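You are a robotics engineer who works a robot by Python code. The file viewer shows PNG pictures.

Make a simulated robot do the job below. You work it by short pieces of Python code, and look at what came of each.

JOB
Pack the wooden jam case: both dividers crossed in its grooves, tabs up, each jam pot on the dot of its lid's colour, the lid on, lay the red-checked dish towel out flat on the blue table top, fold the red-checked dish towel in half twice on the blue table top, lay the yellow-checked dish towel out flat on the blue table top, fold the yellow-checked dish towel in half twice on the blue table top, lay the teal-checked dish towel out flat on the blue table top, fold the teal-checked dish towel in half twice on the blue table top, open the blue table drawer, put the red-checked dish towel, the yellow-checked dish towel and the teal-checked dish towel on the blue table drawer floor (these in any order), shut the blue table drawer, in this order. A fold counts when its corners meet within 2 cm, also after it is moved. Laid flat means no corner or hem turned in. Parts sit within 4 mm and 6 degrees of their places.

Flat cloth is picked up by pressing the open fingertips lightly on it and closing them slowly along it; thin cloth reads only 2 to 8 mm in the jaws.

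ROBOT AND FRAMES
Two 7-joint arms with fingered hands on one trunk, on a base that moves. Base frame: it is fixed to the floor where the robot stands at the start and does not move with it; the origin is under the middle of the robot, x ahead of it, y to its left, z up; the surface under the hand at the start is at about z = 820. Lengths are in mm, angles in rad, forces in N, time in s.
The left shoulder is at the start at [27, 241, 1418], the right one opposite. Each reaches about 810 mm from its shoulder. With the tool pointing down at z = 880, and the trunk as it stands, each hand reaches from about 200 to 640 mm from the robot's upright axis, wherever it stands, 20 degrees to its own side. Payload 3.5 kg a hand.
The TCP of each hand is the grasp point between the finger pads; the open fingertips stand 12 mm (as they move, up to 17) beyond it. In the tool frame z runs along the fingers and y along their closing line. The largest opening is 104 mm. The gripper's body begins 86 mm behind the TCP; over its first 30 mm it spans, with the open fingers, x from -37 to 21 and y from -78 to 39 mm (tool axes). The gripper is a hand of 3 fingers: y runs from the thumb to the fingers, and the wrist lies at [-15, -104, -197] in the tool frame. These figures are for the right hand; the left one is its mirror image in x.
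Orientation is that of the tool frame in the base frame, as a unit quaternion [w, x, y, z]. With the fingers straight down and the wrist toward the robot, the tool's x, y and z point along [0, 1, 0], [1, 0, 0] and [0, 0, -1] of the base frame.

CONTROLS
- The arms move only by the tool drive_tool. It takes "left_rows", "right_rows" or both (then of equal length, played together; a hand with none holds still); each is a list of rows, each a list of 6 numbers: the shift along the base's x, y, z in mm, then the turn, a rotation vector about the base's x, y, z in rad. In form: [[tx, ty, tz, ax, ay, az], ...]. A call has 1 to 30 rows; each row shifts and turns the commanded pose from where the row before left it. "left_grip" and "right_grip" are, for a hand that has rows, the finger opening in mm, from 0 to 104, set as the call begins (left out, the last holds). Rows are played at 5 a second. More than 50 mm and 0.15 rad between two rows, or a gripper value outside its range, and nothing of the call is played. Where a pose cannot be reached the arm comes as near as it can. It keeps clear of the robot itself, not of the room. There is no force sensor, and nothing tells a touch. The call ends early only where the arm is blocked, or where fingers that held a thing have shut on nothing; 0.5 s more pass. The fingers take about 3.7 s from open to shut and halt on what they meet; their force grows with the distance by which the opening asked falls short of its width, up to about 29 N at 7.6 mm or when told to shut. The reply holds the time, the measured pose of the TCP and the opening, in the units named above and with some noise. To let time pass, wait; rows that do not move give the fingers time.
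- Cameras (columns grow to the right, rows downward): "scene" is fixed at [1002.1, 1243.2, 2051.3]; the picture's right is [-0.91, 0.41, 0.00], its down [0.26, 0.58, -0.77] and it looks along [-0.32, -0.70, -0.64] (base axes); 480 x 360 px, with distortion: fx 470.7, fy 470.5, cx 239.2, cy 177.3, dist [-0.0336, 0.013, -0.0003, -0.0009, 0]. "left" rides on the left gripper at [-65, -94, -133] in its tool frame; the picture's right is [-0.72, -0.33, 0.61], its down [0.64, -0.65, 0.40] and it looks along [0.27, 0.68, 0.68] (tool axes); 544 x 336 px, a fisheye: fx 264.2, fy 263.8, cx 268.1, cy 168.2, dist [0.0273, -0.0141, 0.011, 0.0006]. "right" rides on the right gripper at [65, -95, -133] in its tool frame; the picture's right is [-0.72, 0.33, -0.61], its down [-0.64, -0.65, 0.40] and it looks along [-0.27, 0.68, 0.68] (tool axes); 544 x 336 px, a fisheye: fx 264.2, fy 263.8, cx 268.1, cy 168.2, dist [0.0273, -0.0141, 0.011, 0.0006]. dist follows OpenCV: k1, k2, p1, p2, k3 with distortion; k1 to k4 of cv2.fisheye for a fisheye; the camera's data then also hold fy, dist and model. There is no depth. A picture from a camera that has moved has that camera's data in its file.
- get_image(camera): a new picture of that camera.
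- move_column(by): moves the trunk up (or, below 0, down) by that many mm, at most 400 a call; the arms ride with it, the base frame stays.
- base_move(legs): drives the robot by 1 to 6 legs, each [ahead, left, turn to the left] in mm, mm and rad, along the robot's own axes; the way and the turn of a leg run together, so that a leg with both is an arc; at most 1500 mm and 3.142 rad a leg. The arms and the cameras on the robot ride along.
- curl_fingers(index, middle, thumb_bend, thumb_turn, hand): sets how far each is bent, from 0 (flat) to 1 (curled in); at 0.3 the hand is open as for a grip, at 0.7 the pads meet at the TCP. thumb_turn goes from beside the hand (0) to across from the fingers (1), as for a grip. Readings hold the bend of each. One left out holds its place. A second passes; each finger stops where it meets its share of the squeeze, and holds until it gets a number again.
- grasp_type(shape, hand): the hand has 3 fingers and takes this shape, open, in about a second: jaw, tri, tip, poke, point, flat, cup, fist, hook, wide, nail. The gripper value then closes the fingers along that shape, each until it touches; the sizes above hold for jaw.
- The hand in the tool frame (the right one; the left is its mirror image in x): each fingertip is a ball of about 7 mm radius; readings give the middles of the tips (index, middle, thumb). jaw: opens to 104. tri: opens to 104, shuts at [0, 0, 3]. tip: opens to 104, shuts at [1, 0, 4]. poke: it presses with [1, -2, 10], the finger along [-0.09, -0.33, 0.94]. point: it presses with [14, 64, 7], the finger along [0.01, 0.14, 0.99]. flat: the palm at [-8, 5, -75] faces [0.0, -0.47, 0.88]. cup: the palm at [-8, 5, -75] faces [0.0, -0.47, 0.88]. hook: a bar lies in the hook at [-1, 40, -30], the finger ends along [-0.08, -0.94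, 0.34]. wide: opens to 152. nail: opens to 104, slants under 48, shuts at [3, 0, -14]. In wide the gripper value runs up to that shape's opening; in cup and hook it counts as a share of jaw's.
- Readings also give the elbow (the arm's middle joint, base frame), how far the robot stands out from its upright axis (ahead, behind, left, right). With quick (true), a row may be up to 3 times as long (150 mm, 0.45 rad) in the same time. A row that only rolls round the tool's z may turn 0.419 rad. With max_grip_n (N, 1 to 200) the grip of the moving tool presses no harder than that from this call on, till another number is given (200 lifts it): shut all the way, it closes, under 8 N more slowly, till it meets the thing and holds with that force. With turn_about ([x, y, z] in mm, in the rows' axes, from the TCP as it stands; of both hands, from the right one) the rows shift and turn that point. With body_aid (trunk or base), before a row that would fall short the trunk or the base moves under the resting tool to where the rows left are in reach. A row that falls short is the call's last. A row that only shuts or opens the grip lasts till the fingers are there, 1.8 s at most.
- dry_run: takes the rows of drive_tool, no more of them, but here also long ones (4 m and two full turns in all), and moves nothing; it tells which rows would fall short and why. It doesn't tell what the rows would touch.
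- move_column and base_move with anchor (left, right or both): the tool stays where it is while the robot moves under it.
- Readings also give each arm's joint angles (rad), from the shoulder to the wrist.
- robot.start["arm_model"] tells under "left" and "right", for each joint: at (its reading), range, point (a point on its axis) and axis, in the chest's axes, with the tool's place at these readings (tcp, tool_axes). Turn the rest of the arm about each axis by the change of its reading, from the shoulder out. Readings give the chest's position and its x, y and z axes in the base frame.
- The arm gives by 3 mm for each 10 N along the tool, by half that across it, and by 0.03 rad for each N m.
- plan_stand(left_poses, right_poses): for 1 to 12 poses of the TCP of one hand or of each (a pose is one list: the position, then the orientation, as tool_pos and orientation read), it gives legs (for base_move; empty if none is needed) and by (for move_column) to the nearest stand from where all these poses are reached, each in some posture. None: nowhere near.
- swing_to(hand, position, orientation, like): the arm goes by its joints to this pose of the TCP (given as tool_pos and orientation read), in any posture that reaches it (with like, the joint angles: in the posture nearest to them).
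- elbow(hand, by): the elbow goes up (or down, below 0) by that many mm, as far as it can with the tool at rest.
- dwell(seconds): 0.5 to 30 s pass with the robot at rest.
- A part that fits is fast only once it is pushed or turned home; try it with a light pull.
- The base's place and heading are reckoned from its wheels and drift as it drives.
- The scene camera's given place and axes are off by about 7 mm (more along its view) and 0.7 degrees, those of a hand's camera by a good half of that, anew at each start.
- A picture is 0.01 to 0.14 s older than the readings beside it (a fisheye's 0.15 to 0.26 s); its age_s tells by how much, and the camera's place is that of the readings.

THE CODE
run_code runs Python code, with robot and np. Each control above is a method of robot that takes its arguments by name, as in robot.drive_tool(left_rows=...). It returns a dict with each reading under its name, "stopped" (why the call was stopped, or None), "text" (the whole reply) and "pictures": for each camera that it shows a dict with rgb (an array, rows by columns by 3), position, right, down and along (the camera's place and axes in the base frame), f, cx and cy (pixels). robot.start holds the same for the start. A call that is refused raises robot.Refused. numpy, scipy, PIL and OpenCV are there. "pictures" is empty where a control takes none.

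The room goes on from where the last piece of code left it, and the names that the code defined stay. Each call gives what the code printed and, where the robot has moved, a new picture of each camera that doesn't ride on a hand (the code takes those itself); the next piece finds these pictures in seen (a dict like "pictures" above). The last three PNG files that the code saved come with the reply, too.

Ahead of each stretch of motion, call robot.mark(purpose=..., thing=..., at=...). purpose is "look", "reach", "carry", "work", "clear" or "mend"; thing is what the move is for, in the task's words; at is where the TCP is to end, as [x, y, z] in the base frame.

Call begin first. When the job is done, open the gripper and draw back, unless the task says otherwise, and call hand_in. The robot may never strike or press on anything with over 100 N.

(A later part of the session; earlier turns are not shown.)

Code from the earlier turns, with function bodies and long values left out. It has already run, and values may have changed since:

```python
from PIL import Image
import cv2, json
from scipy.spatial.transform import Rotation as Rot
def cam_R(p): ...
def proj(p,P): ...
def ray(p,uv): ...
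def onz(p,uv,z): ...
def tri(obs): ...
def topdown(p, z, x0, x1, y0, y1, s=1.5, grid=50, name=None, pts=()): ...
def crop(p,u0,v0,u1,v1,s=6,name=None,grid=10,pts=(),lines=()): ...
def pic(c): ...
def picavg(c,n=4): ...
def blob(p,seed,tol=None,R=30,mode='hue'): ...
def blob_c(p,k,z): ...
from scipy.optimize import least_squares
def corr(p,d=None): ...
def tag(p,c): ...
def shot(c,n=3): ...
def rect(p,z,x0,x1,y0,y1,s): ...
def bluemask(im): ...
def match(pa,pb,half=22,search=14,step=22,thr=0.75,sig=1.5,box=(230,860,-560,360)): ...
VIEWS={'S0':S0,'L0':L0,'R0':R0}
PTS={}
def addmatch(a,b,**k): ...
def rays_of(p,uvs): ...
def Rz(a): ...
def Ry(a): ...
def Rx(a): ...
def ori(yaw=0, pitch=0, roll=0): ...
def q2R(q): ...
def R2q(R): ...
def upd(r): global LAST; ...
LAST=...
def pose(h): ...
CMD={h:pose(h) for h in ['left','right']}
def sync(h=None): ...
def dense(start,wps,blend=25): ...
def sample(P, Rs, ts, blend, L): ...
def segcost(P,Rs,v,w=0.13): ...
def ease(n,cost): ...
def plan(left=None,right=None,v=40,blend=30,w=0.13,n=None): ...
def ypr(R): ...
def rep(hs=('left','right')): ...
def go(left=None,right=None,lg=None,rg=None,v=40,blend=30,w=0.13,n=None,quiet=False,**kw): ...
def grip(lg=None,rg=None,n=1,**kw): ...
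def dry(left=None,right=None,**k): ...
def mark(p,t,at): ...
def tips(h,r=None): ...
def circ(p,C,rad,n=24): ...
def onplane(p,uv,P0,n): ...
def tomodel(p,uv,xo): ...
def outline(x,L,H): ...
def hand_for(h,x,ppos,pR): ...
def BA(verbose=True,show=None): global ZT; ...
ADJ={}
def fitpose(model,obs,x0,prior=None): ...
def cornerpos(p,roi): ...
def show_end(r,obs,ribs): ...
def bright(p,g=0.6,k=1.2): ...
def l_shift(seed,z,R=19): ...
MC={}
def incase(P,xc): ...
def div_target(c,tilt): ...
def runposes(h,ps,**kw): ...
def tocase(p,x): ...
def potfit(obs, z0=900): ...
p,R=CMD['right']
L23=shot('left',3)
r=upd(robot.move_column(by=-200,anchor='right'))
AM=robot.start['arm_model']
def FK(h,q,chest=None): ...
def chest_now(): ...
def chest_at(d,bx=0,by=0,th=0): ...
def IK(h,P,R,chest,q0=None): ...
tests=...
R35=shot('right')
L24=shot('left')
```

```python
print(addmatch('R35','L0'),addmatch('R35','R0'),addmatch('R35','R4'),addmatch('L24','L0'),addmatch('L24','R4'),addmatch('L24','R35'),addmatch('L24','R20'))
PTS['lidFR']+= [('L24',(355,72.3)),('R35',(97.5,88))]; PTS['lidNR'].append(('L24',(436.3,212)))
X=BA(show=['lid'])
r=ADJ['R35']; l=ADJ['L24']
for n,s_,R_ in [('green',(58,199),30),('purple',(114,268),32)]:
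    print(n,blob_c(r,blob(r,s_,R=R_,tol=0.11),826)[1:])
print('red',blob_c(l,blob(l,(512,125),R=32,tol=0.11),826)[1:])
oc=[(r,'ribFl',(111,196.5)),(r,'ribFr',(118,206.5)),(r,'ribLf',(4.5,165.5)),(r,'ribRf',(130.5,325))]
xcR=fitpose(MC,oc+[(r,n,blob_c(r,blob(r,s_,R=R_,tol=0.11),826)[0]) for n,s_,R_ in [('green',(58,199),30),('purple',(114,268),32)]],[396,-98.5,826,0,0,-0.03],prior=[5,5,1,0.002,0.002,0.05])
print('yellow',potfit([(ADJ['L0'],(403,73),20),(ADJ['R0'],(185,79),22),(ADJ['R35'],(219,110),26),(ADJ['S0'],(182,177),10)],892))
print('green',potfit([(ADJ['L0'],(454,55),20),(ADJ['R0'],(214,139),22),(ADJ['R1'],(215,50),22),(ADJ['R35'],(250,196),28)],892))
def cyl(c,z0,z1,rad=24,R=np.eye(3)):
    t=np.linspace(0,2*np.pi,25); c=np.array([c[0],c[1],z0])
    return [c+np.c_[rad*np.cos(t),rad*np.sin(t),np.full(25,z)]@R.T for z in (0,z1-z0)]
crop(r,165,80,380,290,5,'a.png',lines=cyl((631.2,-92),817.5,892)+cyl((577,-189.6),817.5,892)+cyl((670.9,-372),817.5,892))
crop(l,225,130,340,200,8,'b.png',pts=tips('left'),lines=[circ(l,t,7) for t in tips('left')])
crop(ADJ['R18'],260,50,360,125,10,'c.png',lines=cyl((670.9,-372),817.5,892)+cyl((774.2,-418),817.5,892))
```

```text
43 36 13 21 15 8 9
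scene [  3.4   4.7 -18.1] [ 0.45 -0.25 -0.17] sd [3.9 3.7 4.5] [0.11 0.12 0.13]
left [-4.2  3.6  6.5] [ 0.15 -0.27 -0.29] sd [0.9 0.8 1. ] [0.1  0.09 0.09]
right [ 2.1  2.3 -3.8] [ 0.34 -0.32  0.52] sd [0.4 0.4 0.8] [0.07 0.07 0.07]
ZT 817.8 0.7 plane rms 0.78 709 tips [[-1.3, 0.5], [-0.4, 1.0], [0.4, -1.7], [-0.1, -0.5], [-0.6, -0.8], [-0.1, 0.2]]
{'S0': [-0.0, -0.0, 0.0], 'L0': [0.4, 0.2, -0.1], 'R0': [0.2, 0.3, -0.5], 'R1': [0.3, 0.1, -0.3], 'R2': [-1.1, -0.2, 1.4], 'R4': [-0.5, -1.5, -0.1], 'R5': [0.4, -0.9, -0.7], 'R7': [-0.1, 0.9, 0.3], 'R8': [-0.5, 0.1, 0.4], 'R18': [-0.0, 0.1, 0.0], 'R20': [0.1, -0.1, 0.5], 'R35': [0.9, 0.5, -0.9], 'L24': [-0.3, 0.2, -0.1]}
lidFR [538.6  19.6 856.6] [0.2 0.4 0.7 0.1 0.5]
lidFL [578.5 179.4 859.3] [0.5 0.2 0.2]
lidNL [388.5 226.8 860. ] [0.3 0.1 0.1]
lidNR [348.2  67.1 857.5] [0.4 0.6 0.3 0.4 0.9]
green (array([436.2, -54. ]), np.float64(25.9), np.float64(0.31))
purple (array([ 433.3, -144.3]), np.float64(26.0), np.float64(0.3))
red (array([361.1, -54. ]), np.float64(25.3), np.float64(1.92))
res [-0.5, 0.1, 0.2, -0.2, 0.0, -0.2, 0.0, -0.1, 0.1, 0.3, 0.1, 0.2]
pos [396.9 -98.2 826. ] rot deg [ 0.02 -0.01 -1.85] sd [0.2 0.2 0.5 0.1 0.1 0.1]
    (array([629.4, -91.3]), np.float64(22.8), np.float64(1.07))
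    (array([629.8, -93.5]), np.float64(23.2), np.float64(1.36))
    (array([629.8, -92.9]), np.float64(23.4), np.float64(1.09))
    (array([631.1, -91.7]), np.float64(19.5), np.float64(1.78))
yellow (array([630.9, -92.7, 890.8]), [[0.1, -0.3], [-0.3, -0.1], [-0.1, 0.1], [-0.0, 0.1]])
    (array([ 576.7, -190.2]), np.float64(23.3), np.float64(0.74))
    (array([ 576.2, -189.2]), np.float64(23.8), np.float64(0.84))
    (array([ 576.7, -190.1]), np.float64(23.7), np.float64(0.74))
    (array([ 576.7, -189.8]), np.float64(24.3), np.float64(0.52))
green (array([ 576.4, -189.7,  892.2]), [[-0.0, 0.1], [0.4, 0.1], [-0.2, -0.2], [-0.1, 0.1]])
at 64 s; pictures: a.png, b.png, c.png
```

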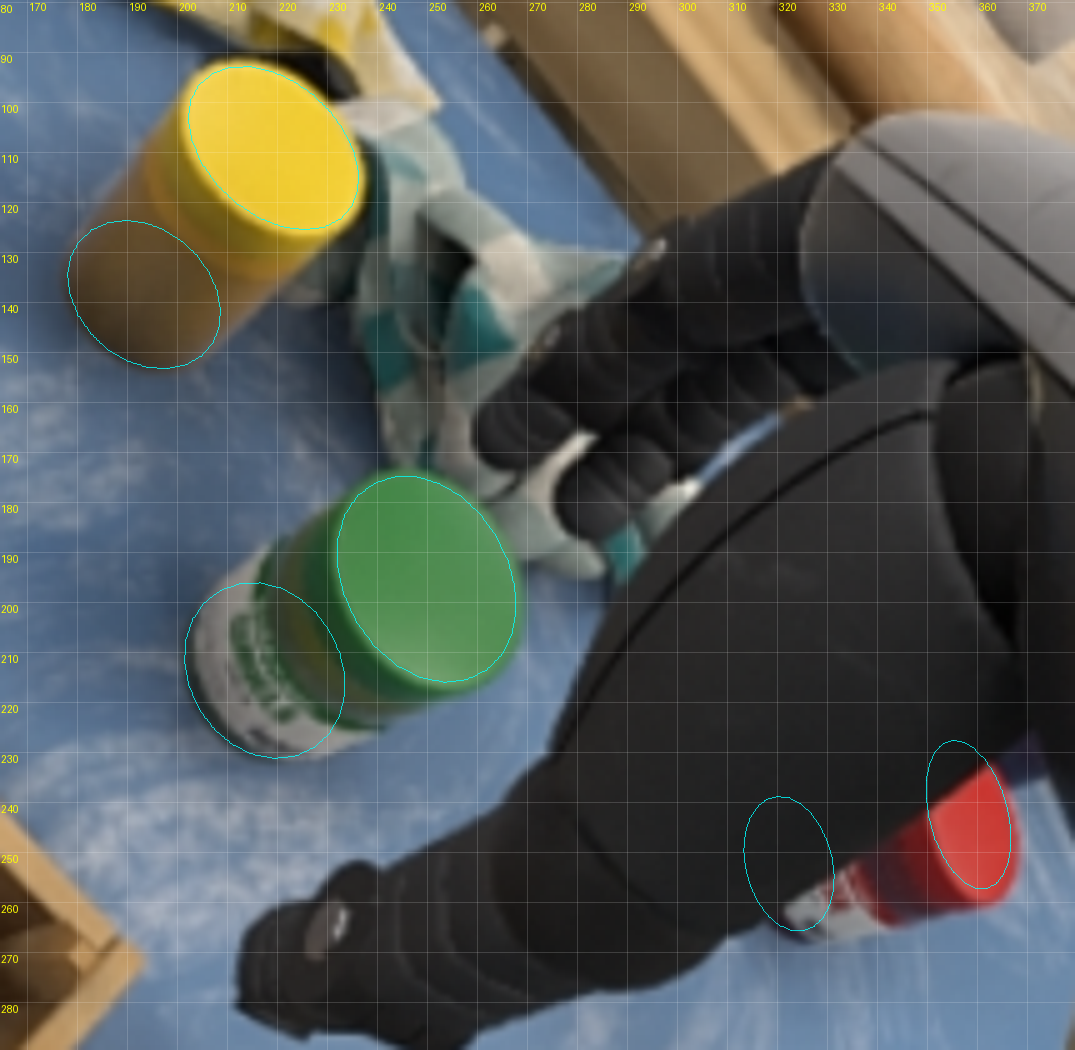

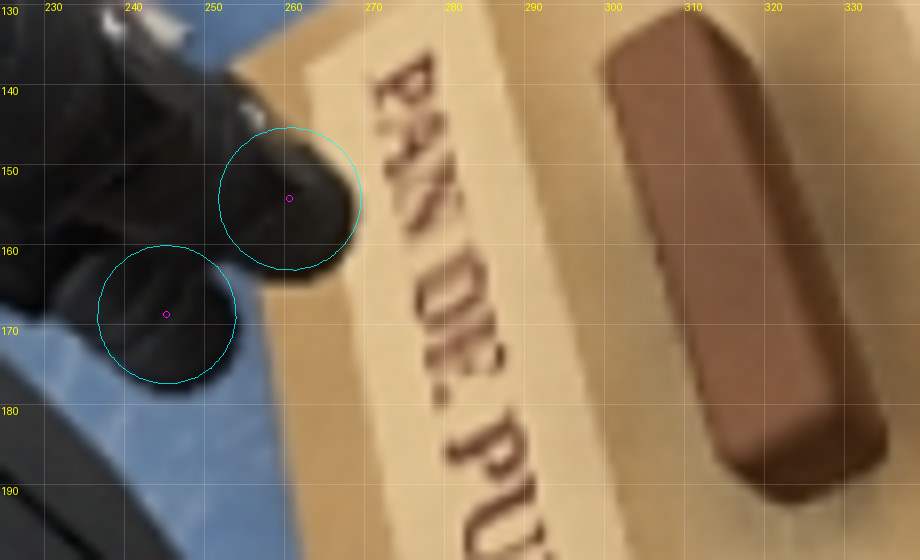

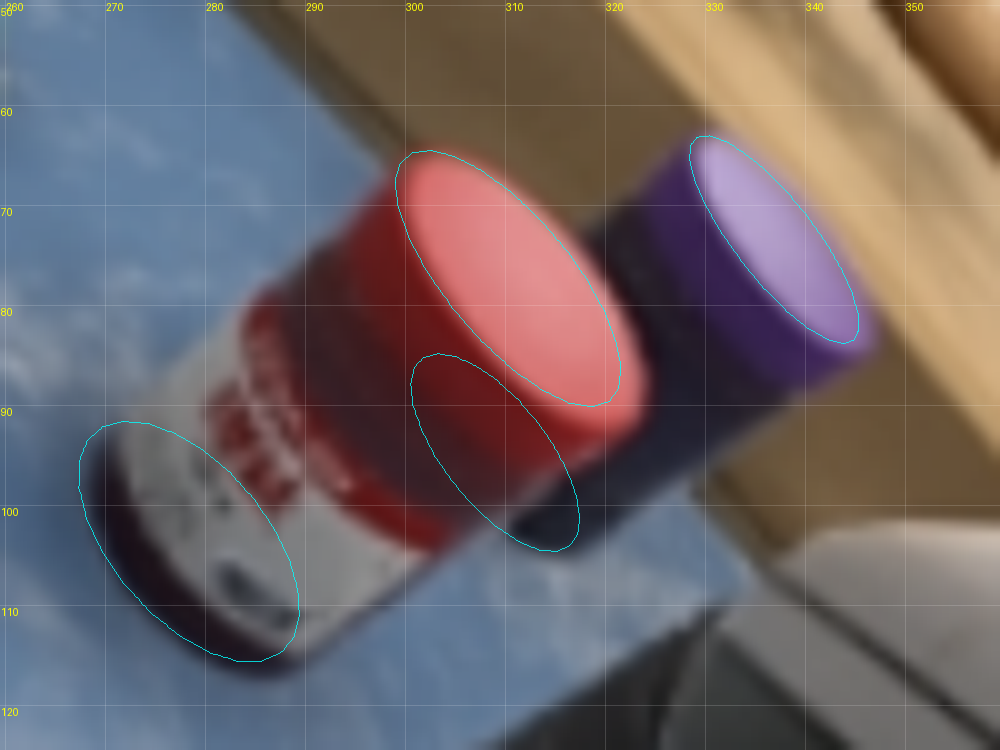

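```python
sync()
DOT={'green':(435.5,-54.8),'purple':(432.7,-144.9),'red':(359.9,-52.5),'yellow':(357.1,-142.6)}
POT={'green':(576.6,-189.8),'yellow':(630.3,-92.7),'red':(671,-375),'purple':(774,-420)}
OFF=np.array([-1.25,0.55,0])
def tcp_for(c,z,R,off=OFF):
    d=R@off; return np.array([c[0]-d[0],c[1]-d[1],z])
ch=chest_now()
for n in POT: print(n,[(y,int(IK('right',np.array([*POT[n],887]),ori(y),ch)[1])) for y in (-15,0,15,30,45,65)])
R=ori(60); g=tcp_for(POT['green'],887,R)
mark('reach','green jam pot',g)
go(right=[(g+[0,0,45],R),(g,R)],rg=72,v=35,blend=25)
R36=shot('right',2); crop(R36,170,120,330,290,6,'a.png',lines=cyl(POT['green'],817.5,892,25.5),pts=tips('right'))
```

```text
green [(-15, 0), (0, 0), (15, 0), (30, 0), (45, 0), (65, 0)]
yellow [(-15, 0), (0, 0), (15, 0), (30, 0), (45, 0), (65, 0)]
red [(-15, 0), (0, 0), (15, 0), (30, 0), (45, 13), (65, 37)]
purple [(-15, 46), (0, 52), (15, 62), (30, 75), (45, 91), (65, 113)]
t 66.4 rows 10 stopped None
right [ 575.5 -189.3  886.5] [60.5 -0.4  0. ] w 70.6 err [ 0.3  0.4 -0.5] [-0.3  0.2  0.5] q [0.92, 0.5, -0.62, 1.31, 1.18, -1.29, -0.68] elb [274.0, -371.0, 1043.0]
at 66 s; pictures: scene, a.png
```

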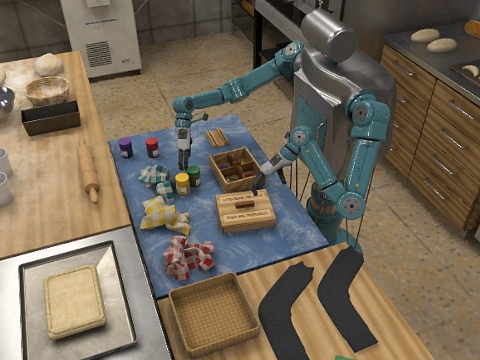

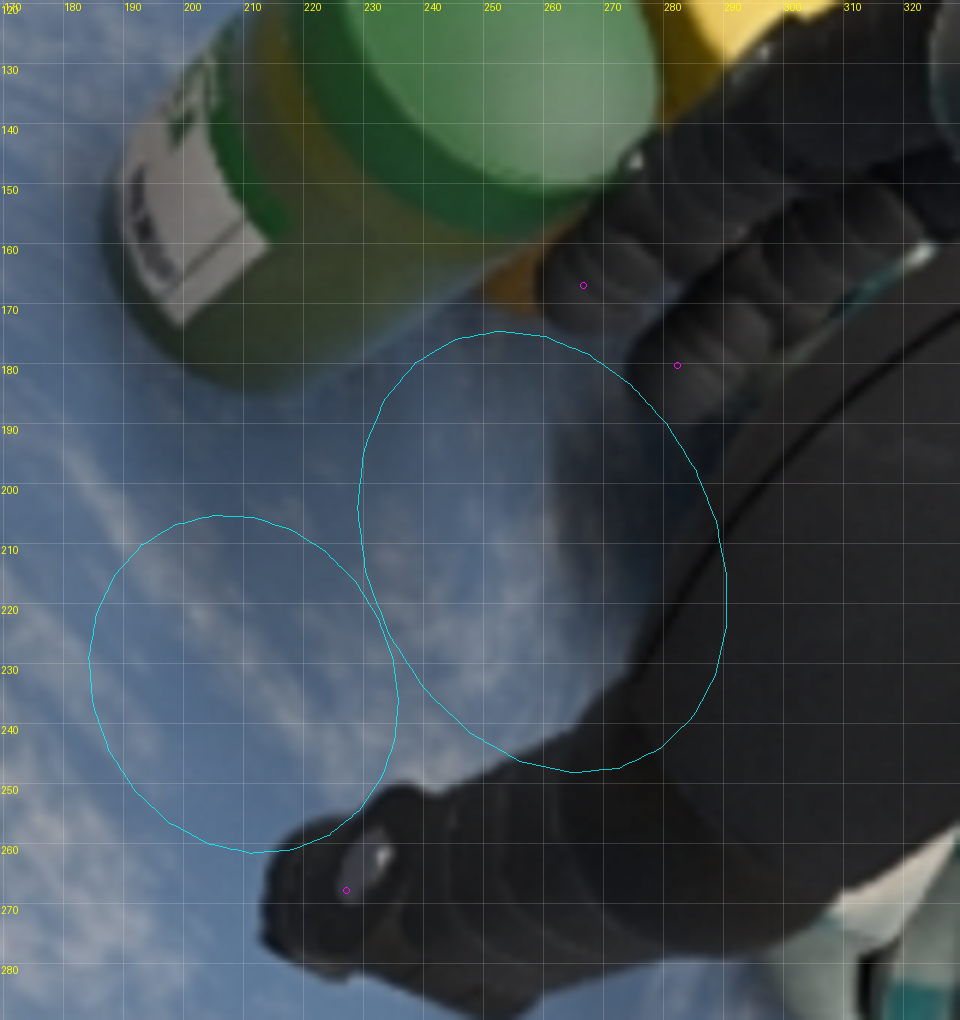

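```python
R36=shot('right',4); S1=shot('scene',4); L25=shot('left',3)
Image.fromarray(R36['rgb']).resize((1632,1008),Image.BICUBIC).save('a.png')
crop(S1,130,130,240,210,10,'b.png')
print(potfit([(R36,(250,125),45),(S1,(193,170),9)],892))
```

```text
(array([ 573.1, -119.4]), np.float64(21.9), np.float64(4.82))
    (array([ 573.9, -119.1]), np.float64(19.9), np.float64(2.77))
(array([ 573.6, -119.2,  891.7]), [[0.3, 0.2], [0.1, 0.0]])
at 66 s; pictures: a.png, b.png
```

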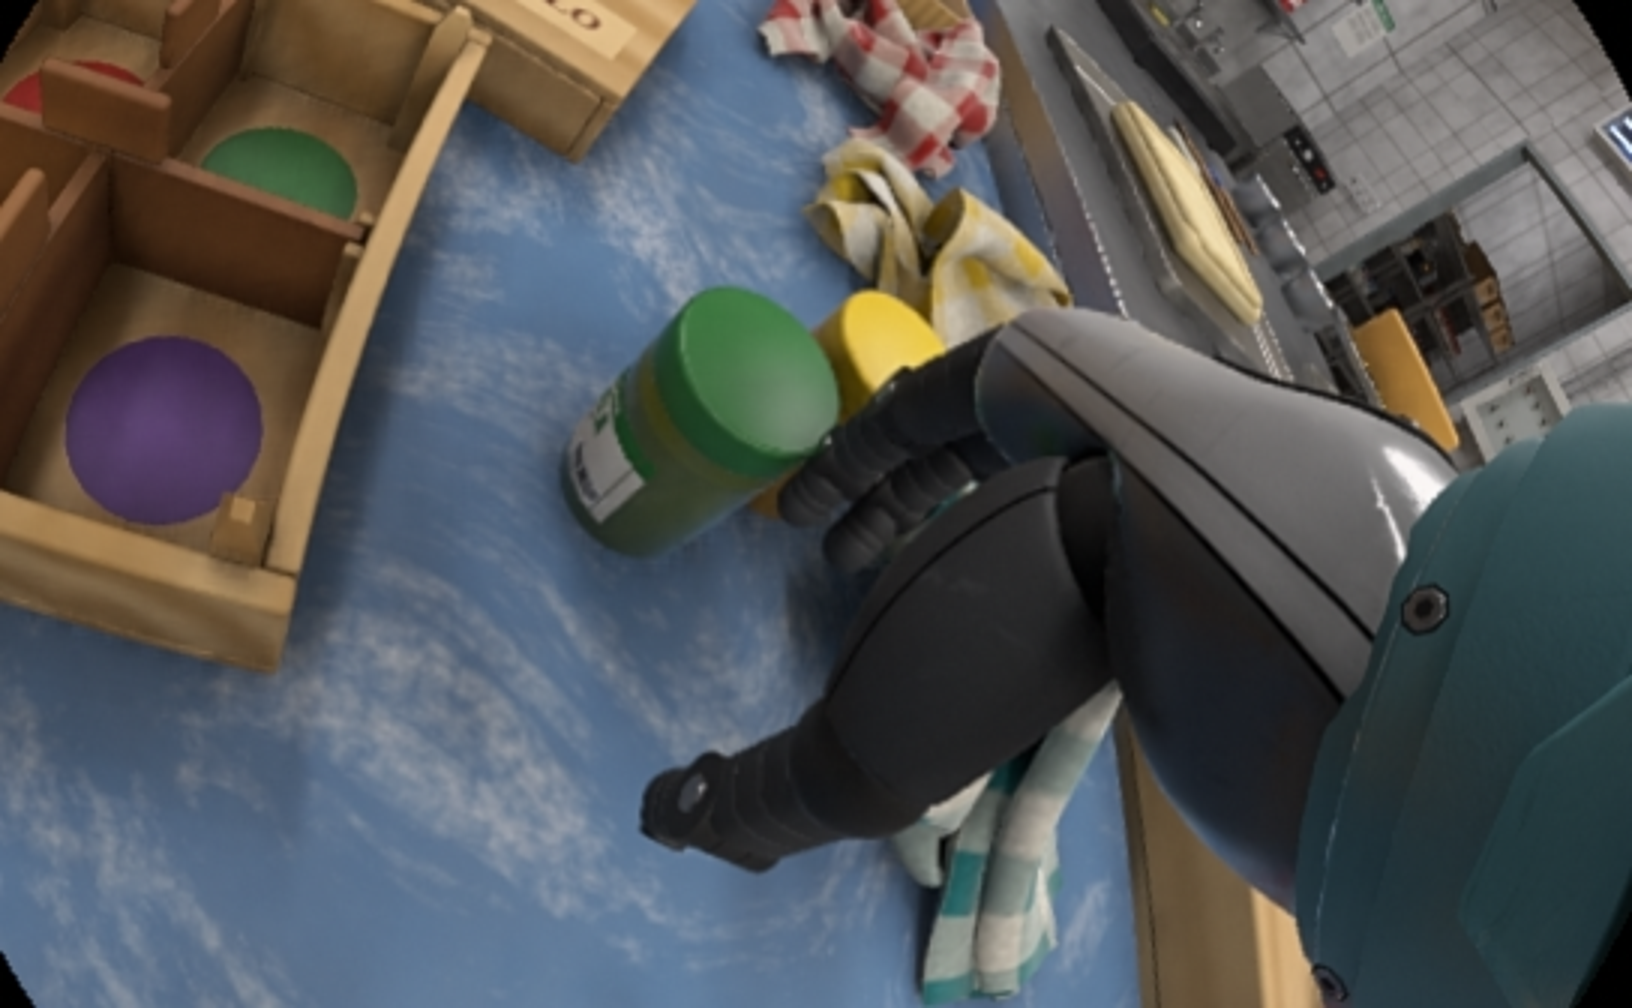

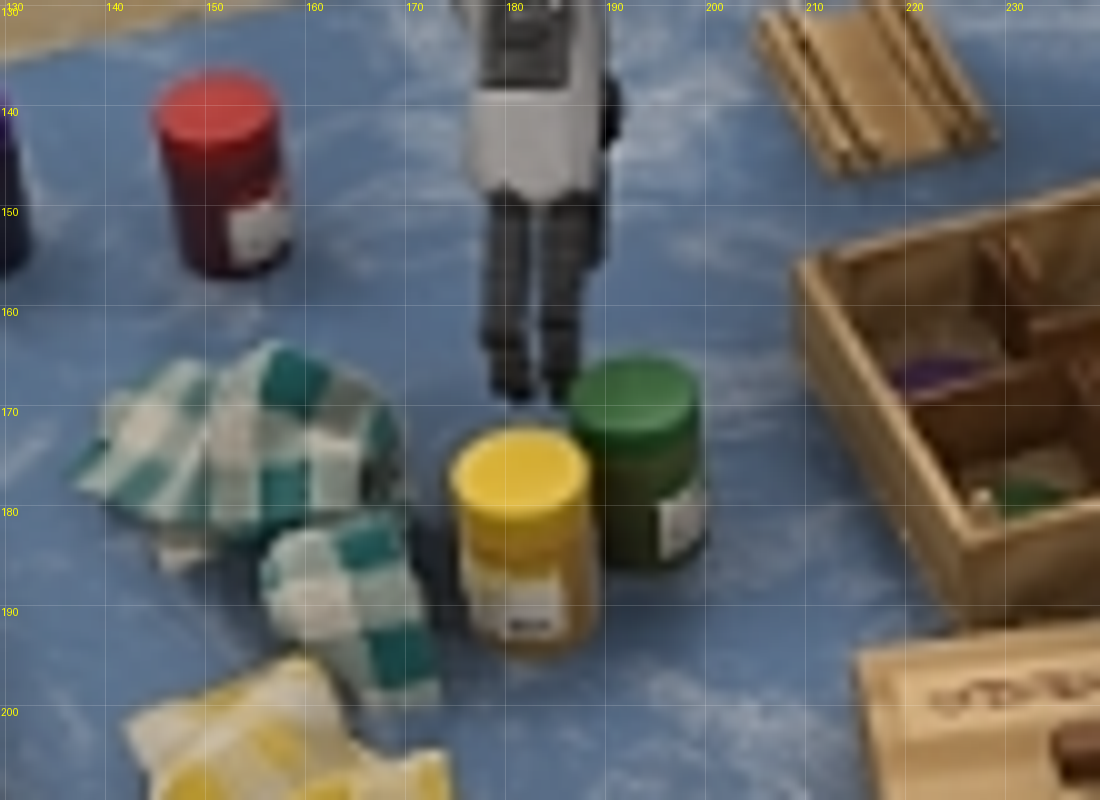

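```python
keep=CMD['right']; CMD['right']=(np.array([499.6,-179.9,974.9]),q2R([0.002,0.645,0.764,0.003]))
rows,end=plan(right=[(g+[0,0,45],R),(g,R)],v=35,blend=25); P=CMD['right'][0].copy(); yw=9.6; q=[0.77,0.567,-0.564,2.098,0.56,-1.682,0.611]
for r_ in rows['right']:
    P+=r_[:3]; yw+=np.degrees(r_[5]); q,e,el=IK('right',P,ori(yw),chest_now(),q); print(P.round(1),round(yw,1),q.round(2),round(e,1))
CMD['right']=keep
print(LAST['text'])
crop(R36,170,85,330,200,7,'a.png',lines=cyl((573.3,-119.3),817.5,892,25.5)+cyl(POT['yellow'],817.5,892,25.5))
```

```text
[ 504.3 -180.5  972.2] 12.7 [ 0.78  0.57 -0.56  2.06  0.6  -1.65  0.55] 0.0
[ 514.3 -181.8  966.6] 19.4 [ 0.78  0.59 -0.55  2.    0.68 -1.56  0.42] 0.0
[ 524.7 -183.1  960.7] 26.3 [ 0.8   0.6  -0.55  1.92  0.77 -1.48  0.26] 0.0
[ 535.2 -184.5  954.7] 33.3 [ 0.82  0.6  -0.55  1.83  0.86 -1.43  0.1 ] 0.0
[ 545.7 -185.8  948.8] 40.3 [ 0.84  0.59 -0.55  1.73  0.95 -1.39 -0.08] 0.0
[ 556.1 -187.2  942.8] 47.2 [ 0.88  0.57 -0.55  1.62  1.04 -1.37 -0.26] 0.0
[ 566.6 -188.5  936.9] 54.2 [ 0.92  0.54 -0.56  1.5   1.12 -1.37 -0.45] 0.0
[ 574.5 -189.6  924.3] 59.9 [ 0.95  0.51 -0.57  1.38  1.17 -1.37 -0.62] 0.0
[ 575.2 -189.7  898.5] 59.9 [ 0.92  0.5  -0.58  1.34  1.16 -1.32 -0.66] 0.0
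[ 575.2 -189.7  887. ] 59.9 [ 0.9   0.49 -0.58  1.32  1.16 -1.3  -0.68] 0.0
t: 66.4
left_tool_pos: [381.3, 151.7, 951.2]
left_orientation: [0.0, 0.706, 0.708, 0.0]
left_gripper_width: 103.7
left_shape: jaw
left_bend: [0.3, 0.3, 0.3, 0.97]
left_fingertips: [[-6.5, 58.1, 2.8], [11.4, 59.0, 3.7], [-0.6, -58.8, 2.9]]
left_joint angles: [0.552, 0.52, -0.696, 2.506, 0.262, -1.986, 0.925]
left_elbow: [196.0, 374.0, 979.0]
right_tool_pos: [575.5, -189.3, 886.5]
right_orientation: [-0.001, 0.255, 0.967, -0.003]
right_gripper_width: 70.6
right_shape: jaw
right_bend: [0.42, 0.43, 0.43, 0.99]
right_fingertips: [[6.0, 42.9, 4.4], [-11.1, 43.0, 3.9], [0.0, -43.9, 3.1]]
right_joint angles: [0.92, 0.501, -0.616, 1.309, 1.178, -1.29, -0.681]
right_elbow: [274.0, -371.0, 1043.0]
right joints allow a turn about the tool's z of: [2.967, -0.873]
trunk travel left (down, up): [-312.0, 442.0]
robot x, y, heading: [-0.3, -0.5, 0.004]
stands out: [630.0, 240.0, 450.0, 450.0]
chest position: [42.4, -0.1, 1218.0]
chest axes: [[0.993, 0.0, -0.1179], [0.0, 1.0, 0.0], [0.1179, 0.0, 0.993]]
at 66 s; pictures: a.png
```

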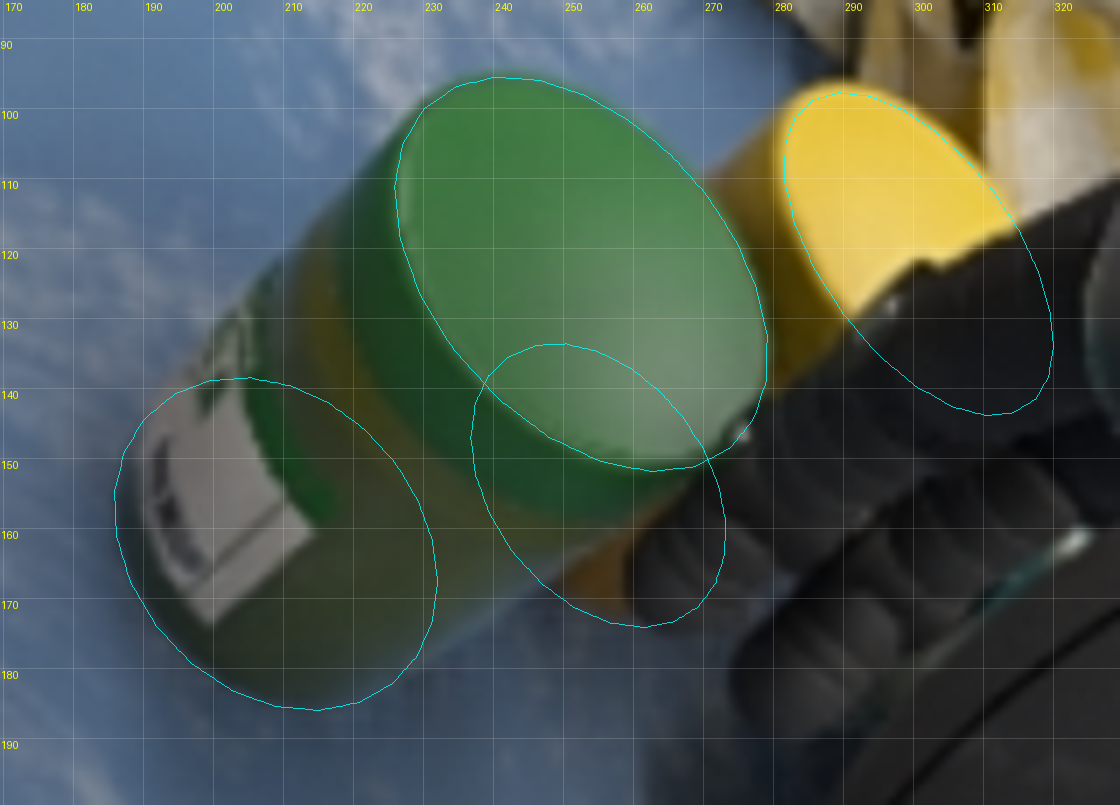

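```python
POT['green']=(573.2,-119.3)
p,R=CMD['right']; R1_=ori(85); g=tcp_for(POT['green'],887,R1_)
print(IK('right',g,R1_,chest_now())[1],IK('right',g+[0,0,50],R1_,chest_now())[1])
mark('mend','green jam pot',g)
go(right=[(p+[0,-4,50],R),(g+[0,0,50],R1_)],v=30,blend=10)
R37=shot('right',2); crop(R37,150,120,330,290,6,'a.png',lines=cyl(POT['green'],817.5,892,25.5),pts=tips('right'))
```

```text
0.0007425663210601617 0.00058657176759809
t 68.2 rows 7 stopped None
right [ 571.8 -119.3  936.8] [85.3 -0.5 -0.1] w 70.6 err [-0.1  0.4 -0.2] [-0.5 -0.1  0.3] q [1.13, 0.32, -0.69, 1.12, 1.31, -1.5, -1.0] elb [321.0, -319.0, 1079.0]
at 68 s; pictures: scene, a.png
```

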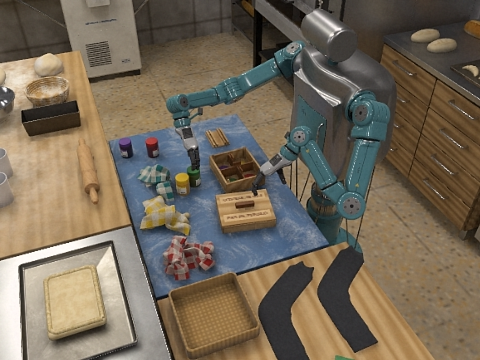

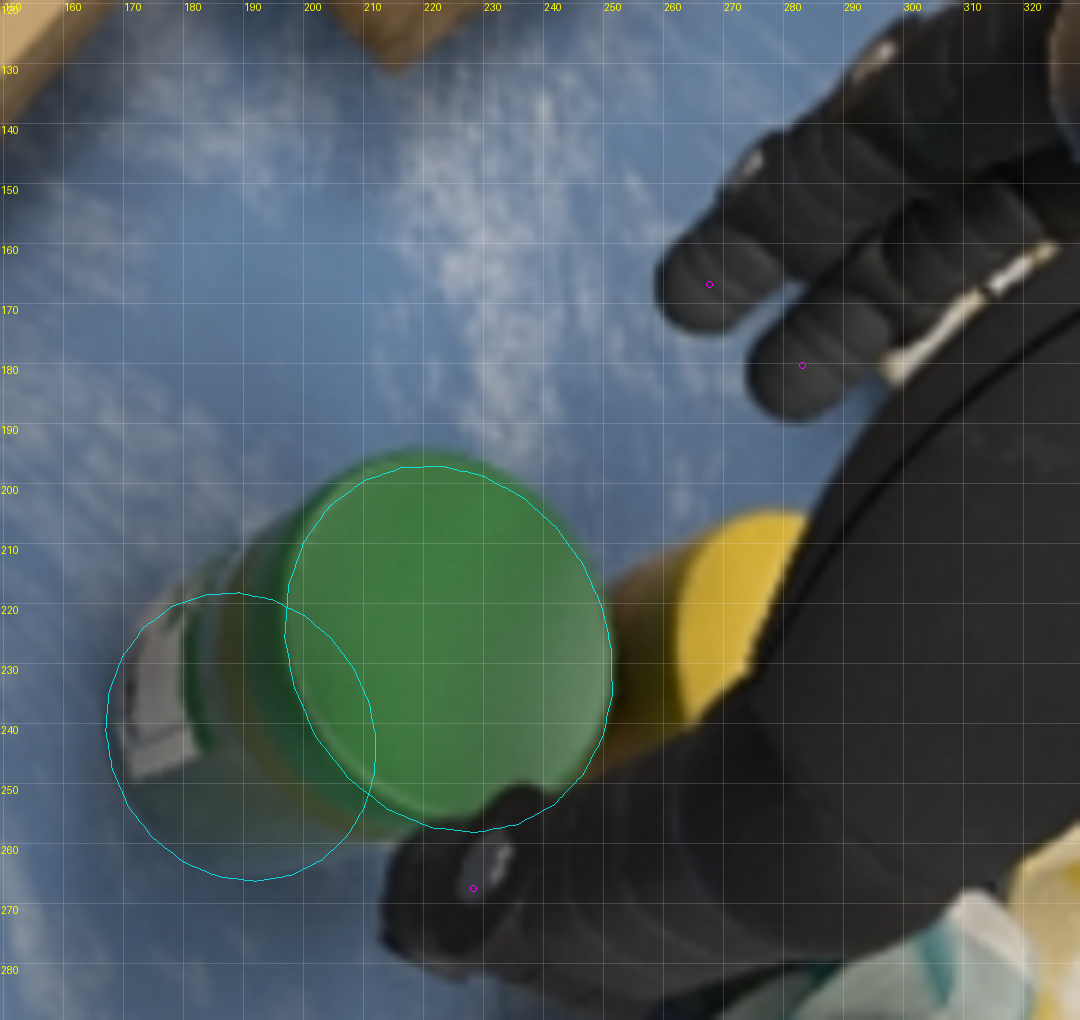

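```python
POT['green']=(572.0,-118.0); g=tcp_for(POT['green'],887,R1_)
mark('reach','green jam pot',g)
go(right=[(g+[0,0,35],R1_),(g,R1_)],v=18,blend=5)
grip(rg=0,max_grip_n=16)
print(LAST['right_fingertips'])
R38=shot('right',2); crop(R38,150,120,330,290,6,'a.png',lines=cyl(POT['green'],817.5,892,25.5),pts=tips('right'))
```

```text
t 69.7 rows 5 stopped None
right [ 571.  -118.6  885.9] [85.1 -0.3 -0.1] w 70.6 err [ 0.3 -0.2 -1.1] [-0.3 -0.1  0.1] q [1.06, 0.3, -0.7, 1.04, 1.29, -1.42, -1.09] elb [313.0, -313.0, 1062.0]
t 71.6 stopped None [('right', 43.9, [571.2, -118.7, 885.9])]
[[6.4, 28.2, 3.7], [-11.3, 28.8, 3.8], [-0.2, -30.6, 2.9]]
at 72 s; pictures: scene, a.png
```

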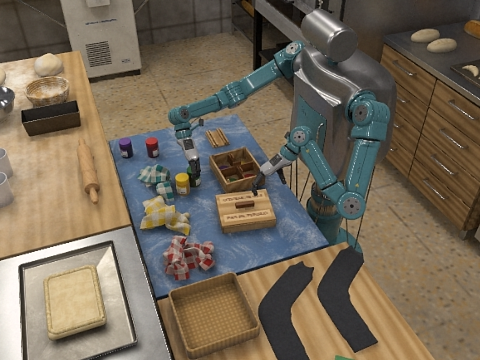

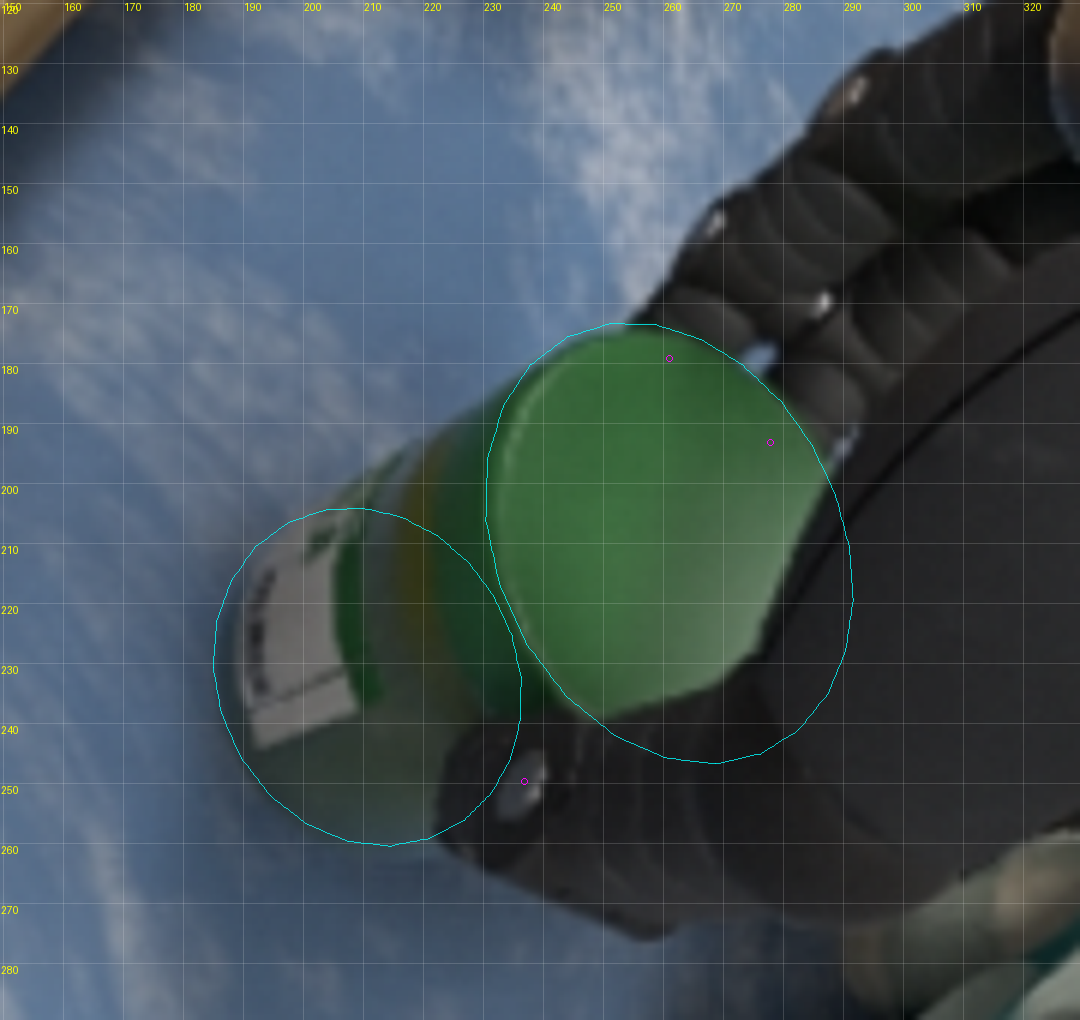

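```python
OFF=np.array([-1.6,0,0])
p,R=CMD['right']; R2_=ori(78); t=tcp_for(DOT['green'],895,R2_,OFF)
mark('carry','green jam pot',t)
go(right=[(p+[0,0,92],R),(t+[0,0,84],R2_),(t+[0,0,66],R2_)],v=35,blend=30)
R39=shot('right',2); L26=shot('left',2)
pp,RR=pose('right'); c=pp+RR@OFF
crop(R39,130,120,330,320,5,'a.png',lines=cyl(c,pp[2]-68.4,pp[2]+6,24.7)+cyl(DOT['green'],826,826,26))
crop(L26,390,0,544,170,6,'b.png',lines=cyl(c,pp[2]-68.4,pp[2]+6,24.7)+cyl(DOT['green'],826,826,26))
```

```text
t 73.8 rows 9 stopped None
right [434.3 -55.1 959.6] [78.4 -0.2  0.1] w 42.6 err [ 0.4 -0.6 -1.4] [-0.2  0.1  0.4] q [0.88, 0.44, -0.72, 1.92, 1.17, -1.51, -0.33] elb [272.0, -352.0, 1027.0]
at 74 s; pictures: scene, a.png, b.png
```

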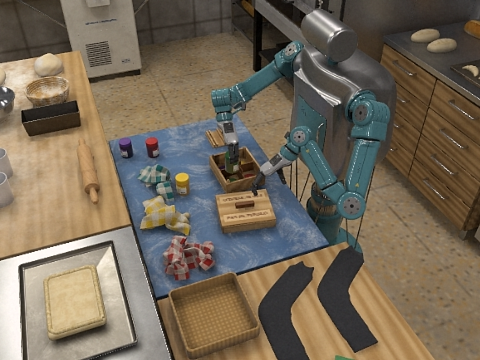

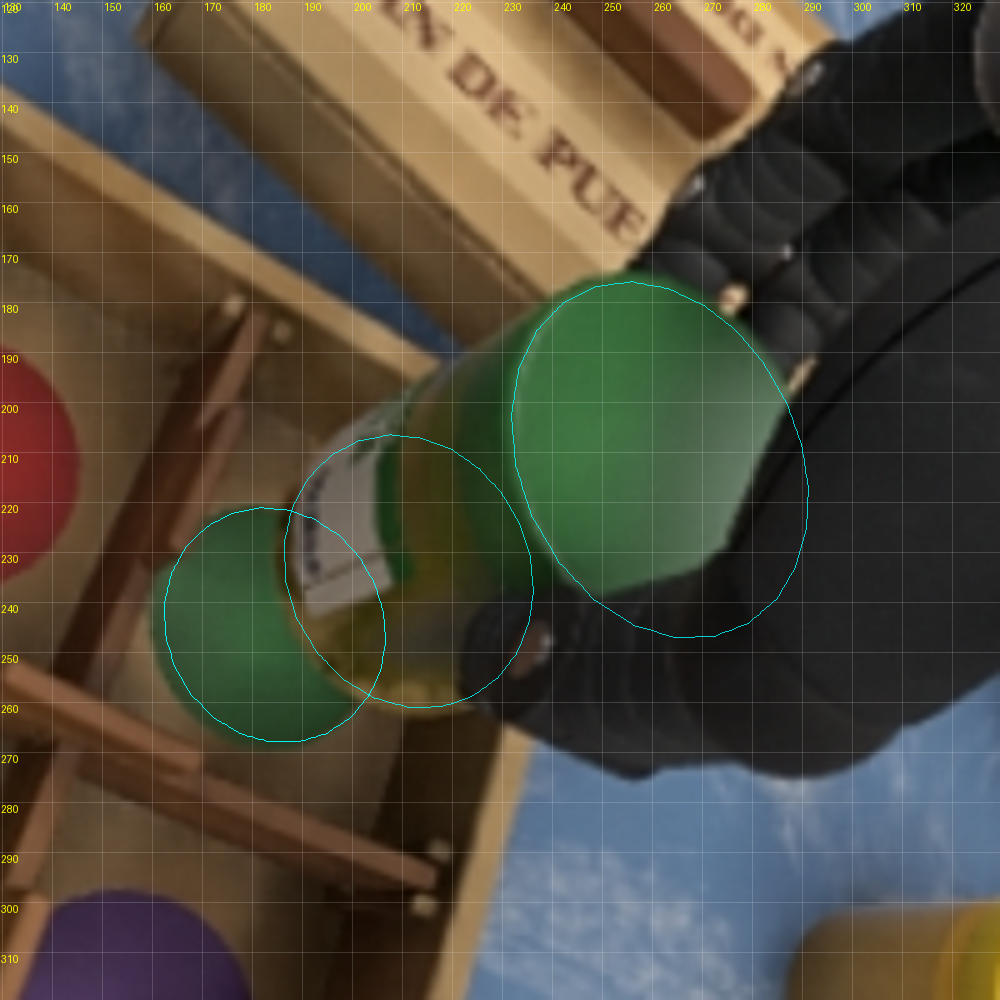

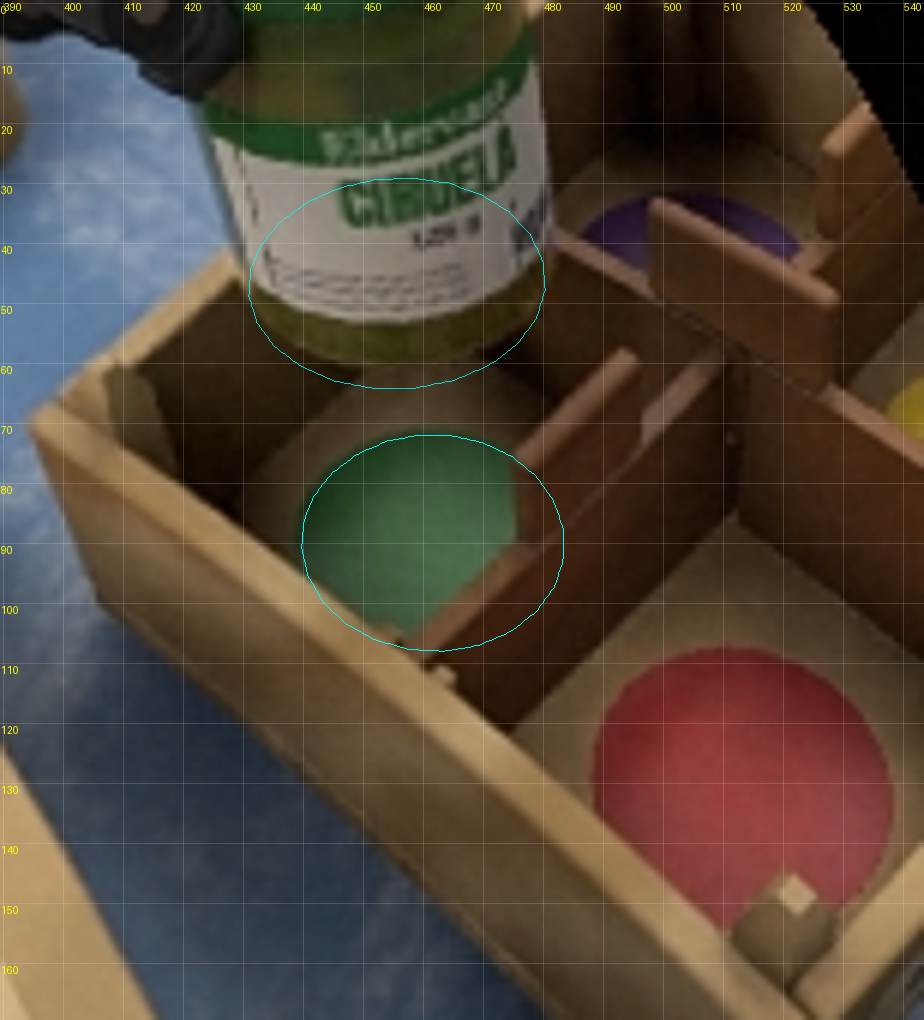

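```python
t=t+[-0.7,0,0]
go(right=[(t+[0,0,40],R2_),(t+[0,0,8],R2_)],v=22,blend=5,quiet=True); go(right=[(t,R2_)],n=2)
mark('clear','green jam pot',t+[0,0,45])
grip(rg=64)
R40=shot('right',2); crop(R40,150,130,330,300,5,'a.png',lines=cyl(DOT['green'],826,900.5,24.7))
R1_=ori(62); g=tcp_for(POT['yellow'],887,R1_,OFF)
mark('reach','yellow jam pot',g)
go(right=[(t+[0,0,50],R2_),(g+[0,0,52],R1_)],rg=70,v=40,blend=20)
R41=shot('right',2); crop(R41,150,120,330,290,5,'b.png',lines=cyl(POT['yellow'],817.5,892,24.7),pts=tips('right'))
L27=shot('left',2); crop(L27,390,0,544,170,6,'c.png',lines=cyl(DOT['green'],826,900.5,24.7))
```

```text
t 75.9 rows 2 stopped None
right [433.7 -54.1 894.1] [78.5 -0.1  0.1] w 42.8 err [ 0.5  0.4 -0.9] [-0.1  0.1  0.5] q [0.76, 0.45, -0.78, 1.85, 1.09, -1.38, -0.44] elb [247.0, -354.0, 1005.0]
t 77.2 stopped None [('right', 64.5, [433.6, -54.2, 894.8])]
t 79.3 rows 8 stopped None
right [629.4 -91.6 938.7] [62.3 -0.5  0. ] w 71.4 err [ 0.5  0.3 -0.3] [-0.4  0.2  0.3] q [1.19, 0.21, -0.7, 0.96, 1.11, -1.3, -0.68] elb [336.0, -285.0, 1093.0]
at 79 s; pictures: scene, a.png, b.png, c.png
```

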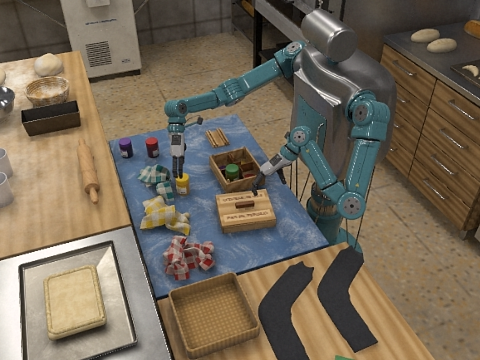

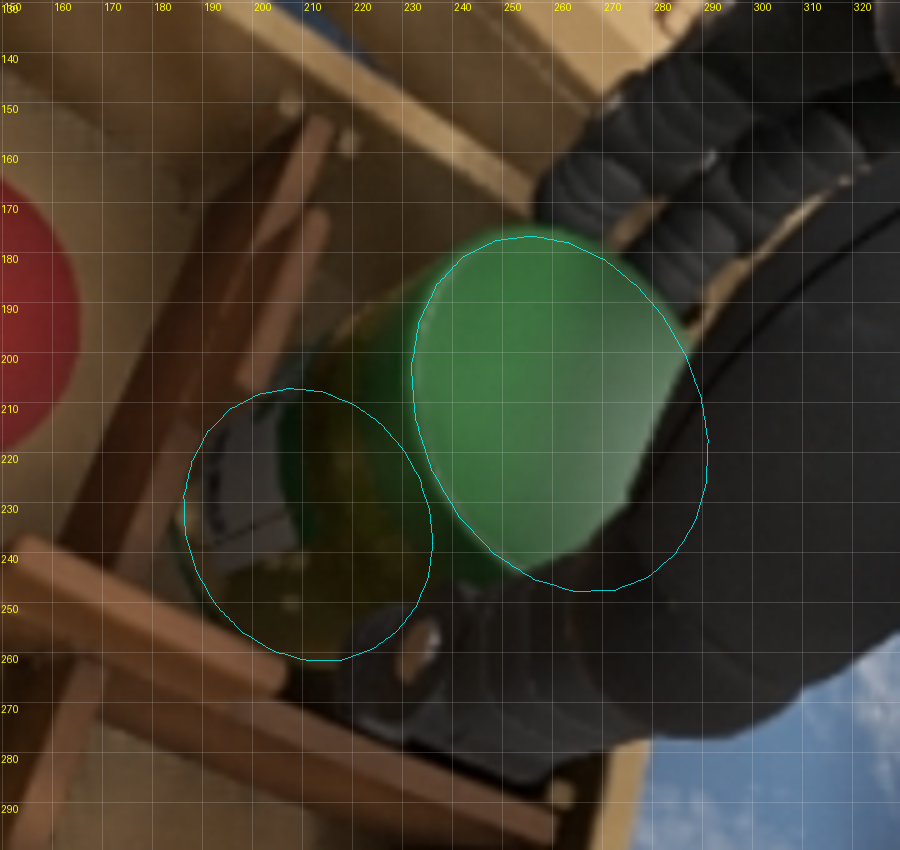

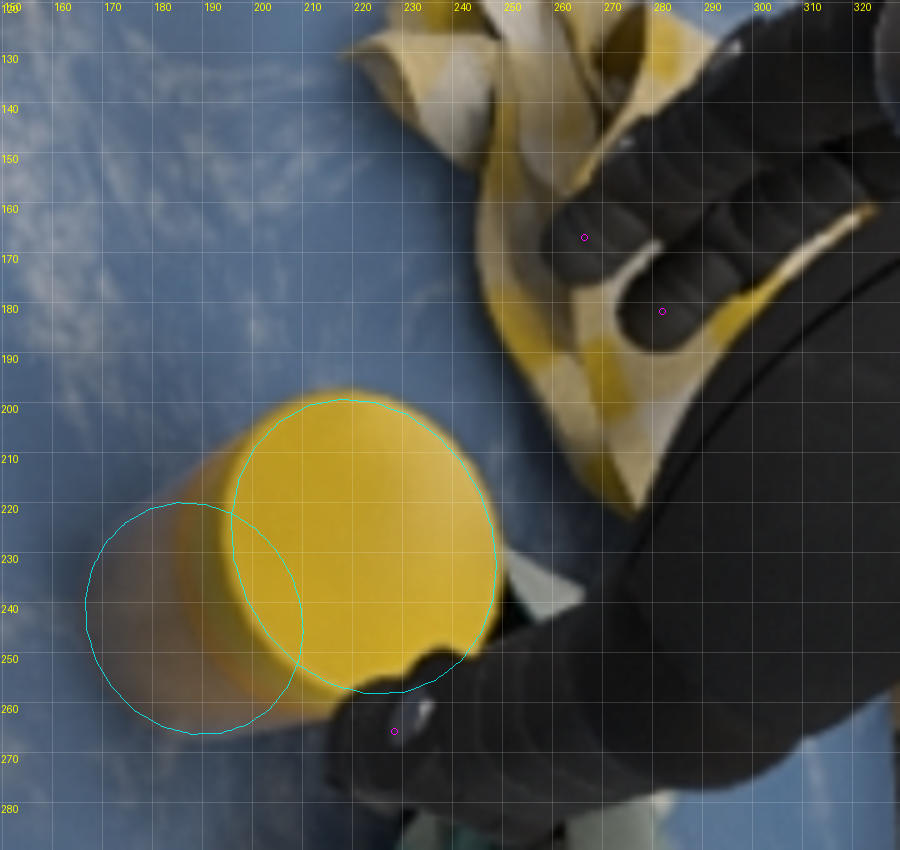

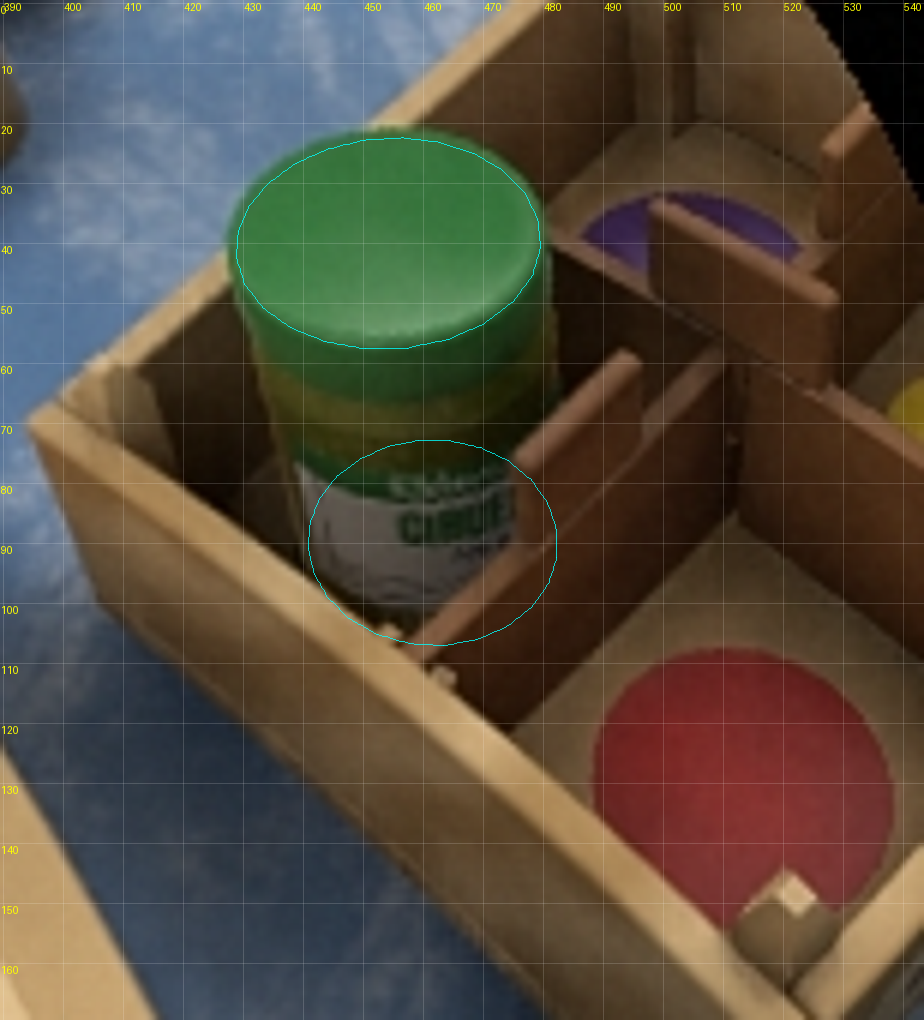

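```python
def pick_pot(name,g,R):
    mark('reach',name+' jam pot',g)
    go(right=[(g+[0,0,35],R),(g,R)],v=20,blend=5,quiet=True)
    grip(rg=0,max_grip_n=16)
def carry_pot(name,yaw,via=None,sh=(0,0)):
    p,R=CMD['right']; R2=ori(yaw); t=tcp_for(np.array(DOT[name])+sh,895,R2,OFF)
    mark('carry',name+' jam pot',t)
    go(right=[(p+[0,0,95],R)]+(via or [])+[(t+[0,0,88],R2),(t+[0,0,72],R2)],v=40,blend=30)
    a=shot('right',2); pp,RR=pose('right'); c=pp+RR@OFF
    crop(a,130,120,330,320,5,'a.png',lines=cyl(c,pp[2]-68.4,pp[2]+6,25.5)+cyl(np.array(DOT[name])+sh,826,826,26))
    return t,R2,a
g=g+[-0.5,0.5,0]
pick_pot('yellow',g,R1_)
t,R2_,R42=carry_pot('yellow',70)
```

```text
t 82.5 stopped None [('right', 42.6, [628.8, -91.5, 885.8])]
t 85.3 rows 12 stopped None
right [ 355.5 -141.9  965.8] [70.4 -0.1 -0.2] w 42.2 err [-0.1  0.2 -1.2] [-0.2 -0.2  0.4] q [0.61, 0.79, -0.52, 2.35, 1.23, -1.47, -0.16] elb [189.0, -445.0, 1032.0]
at 85 s; pictures: scene, a.png
```

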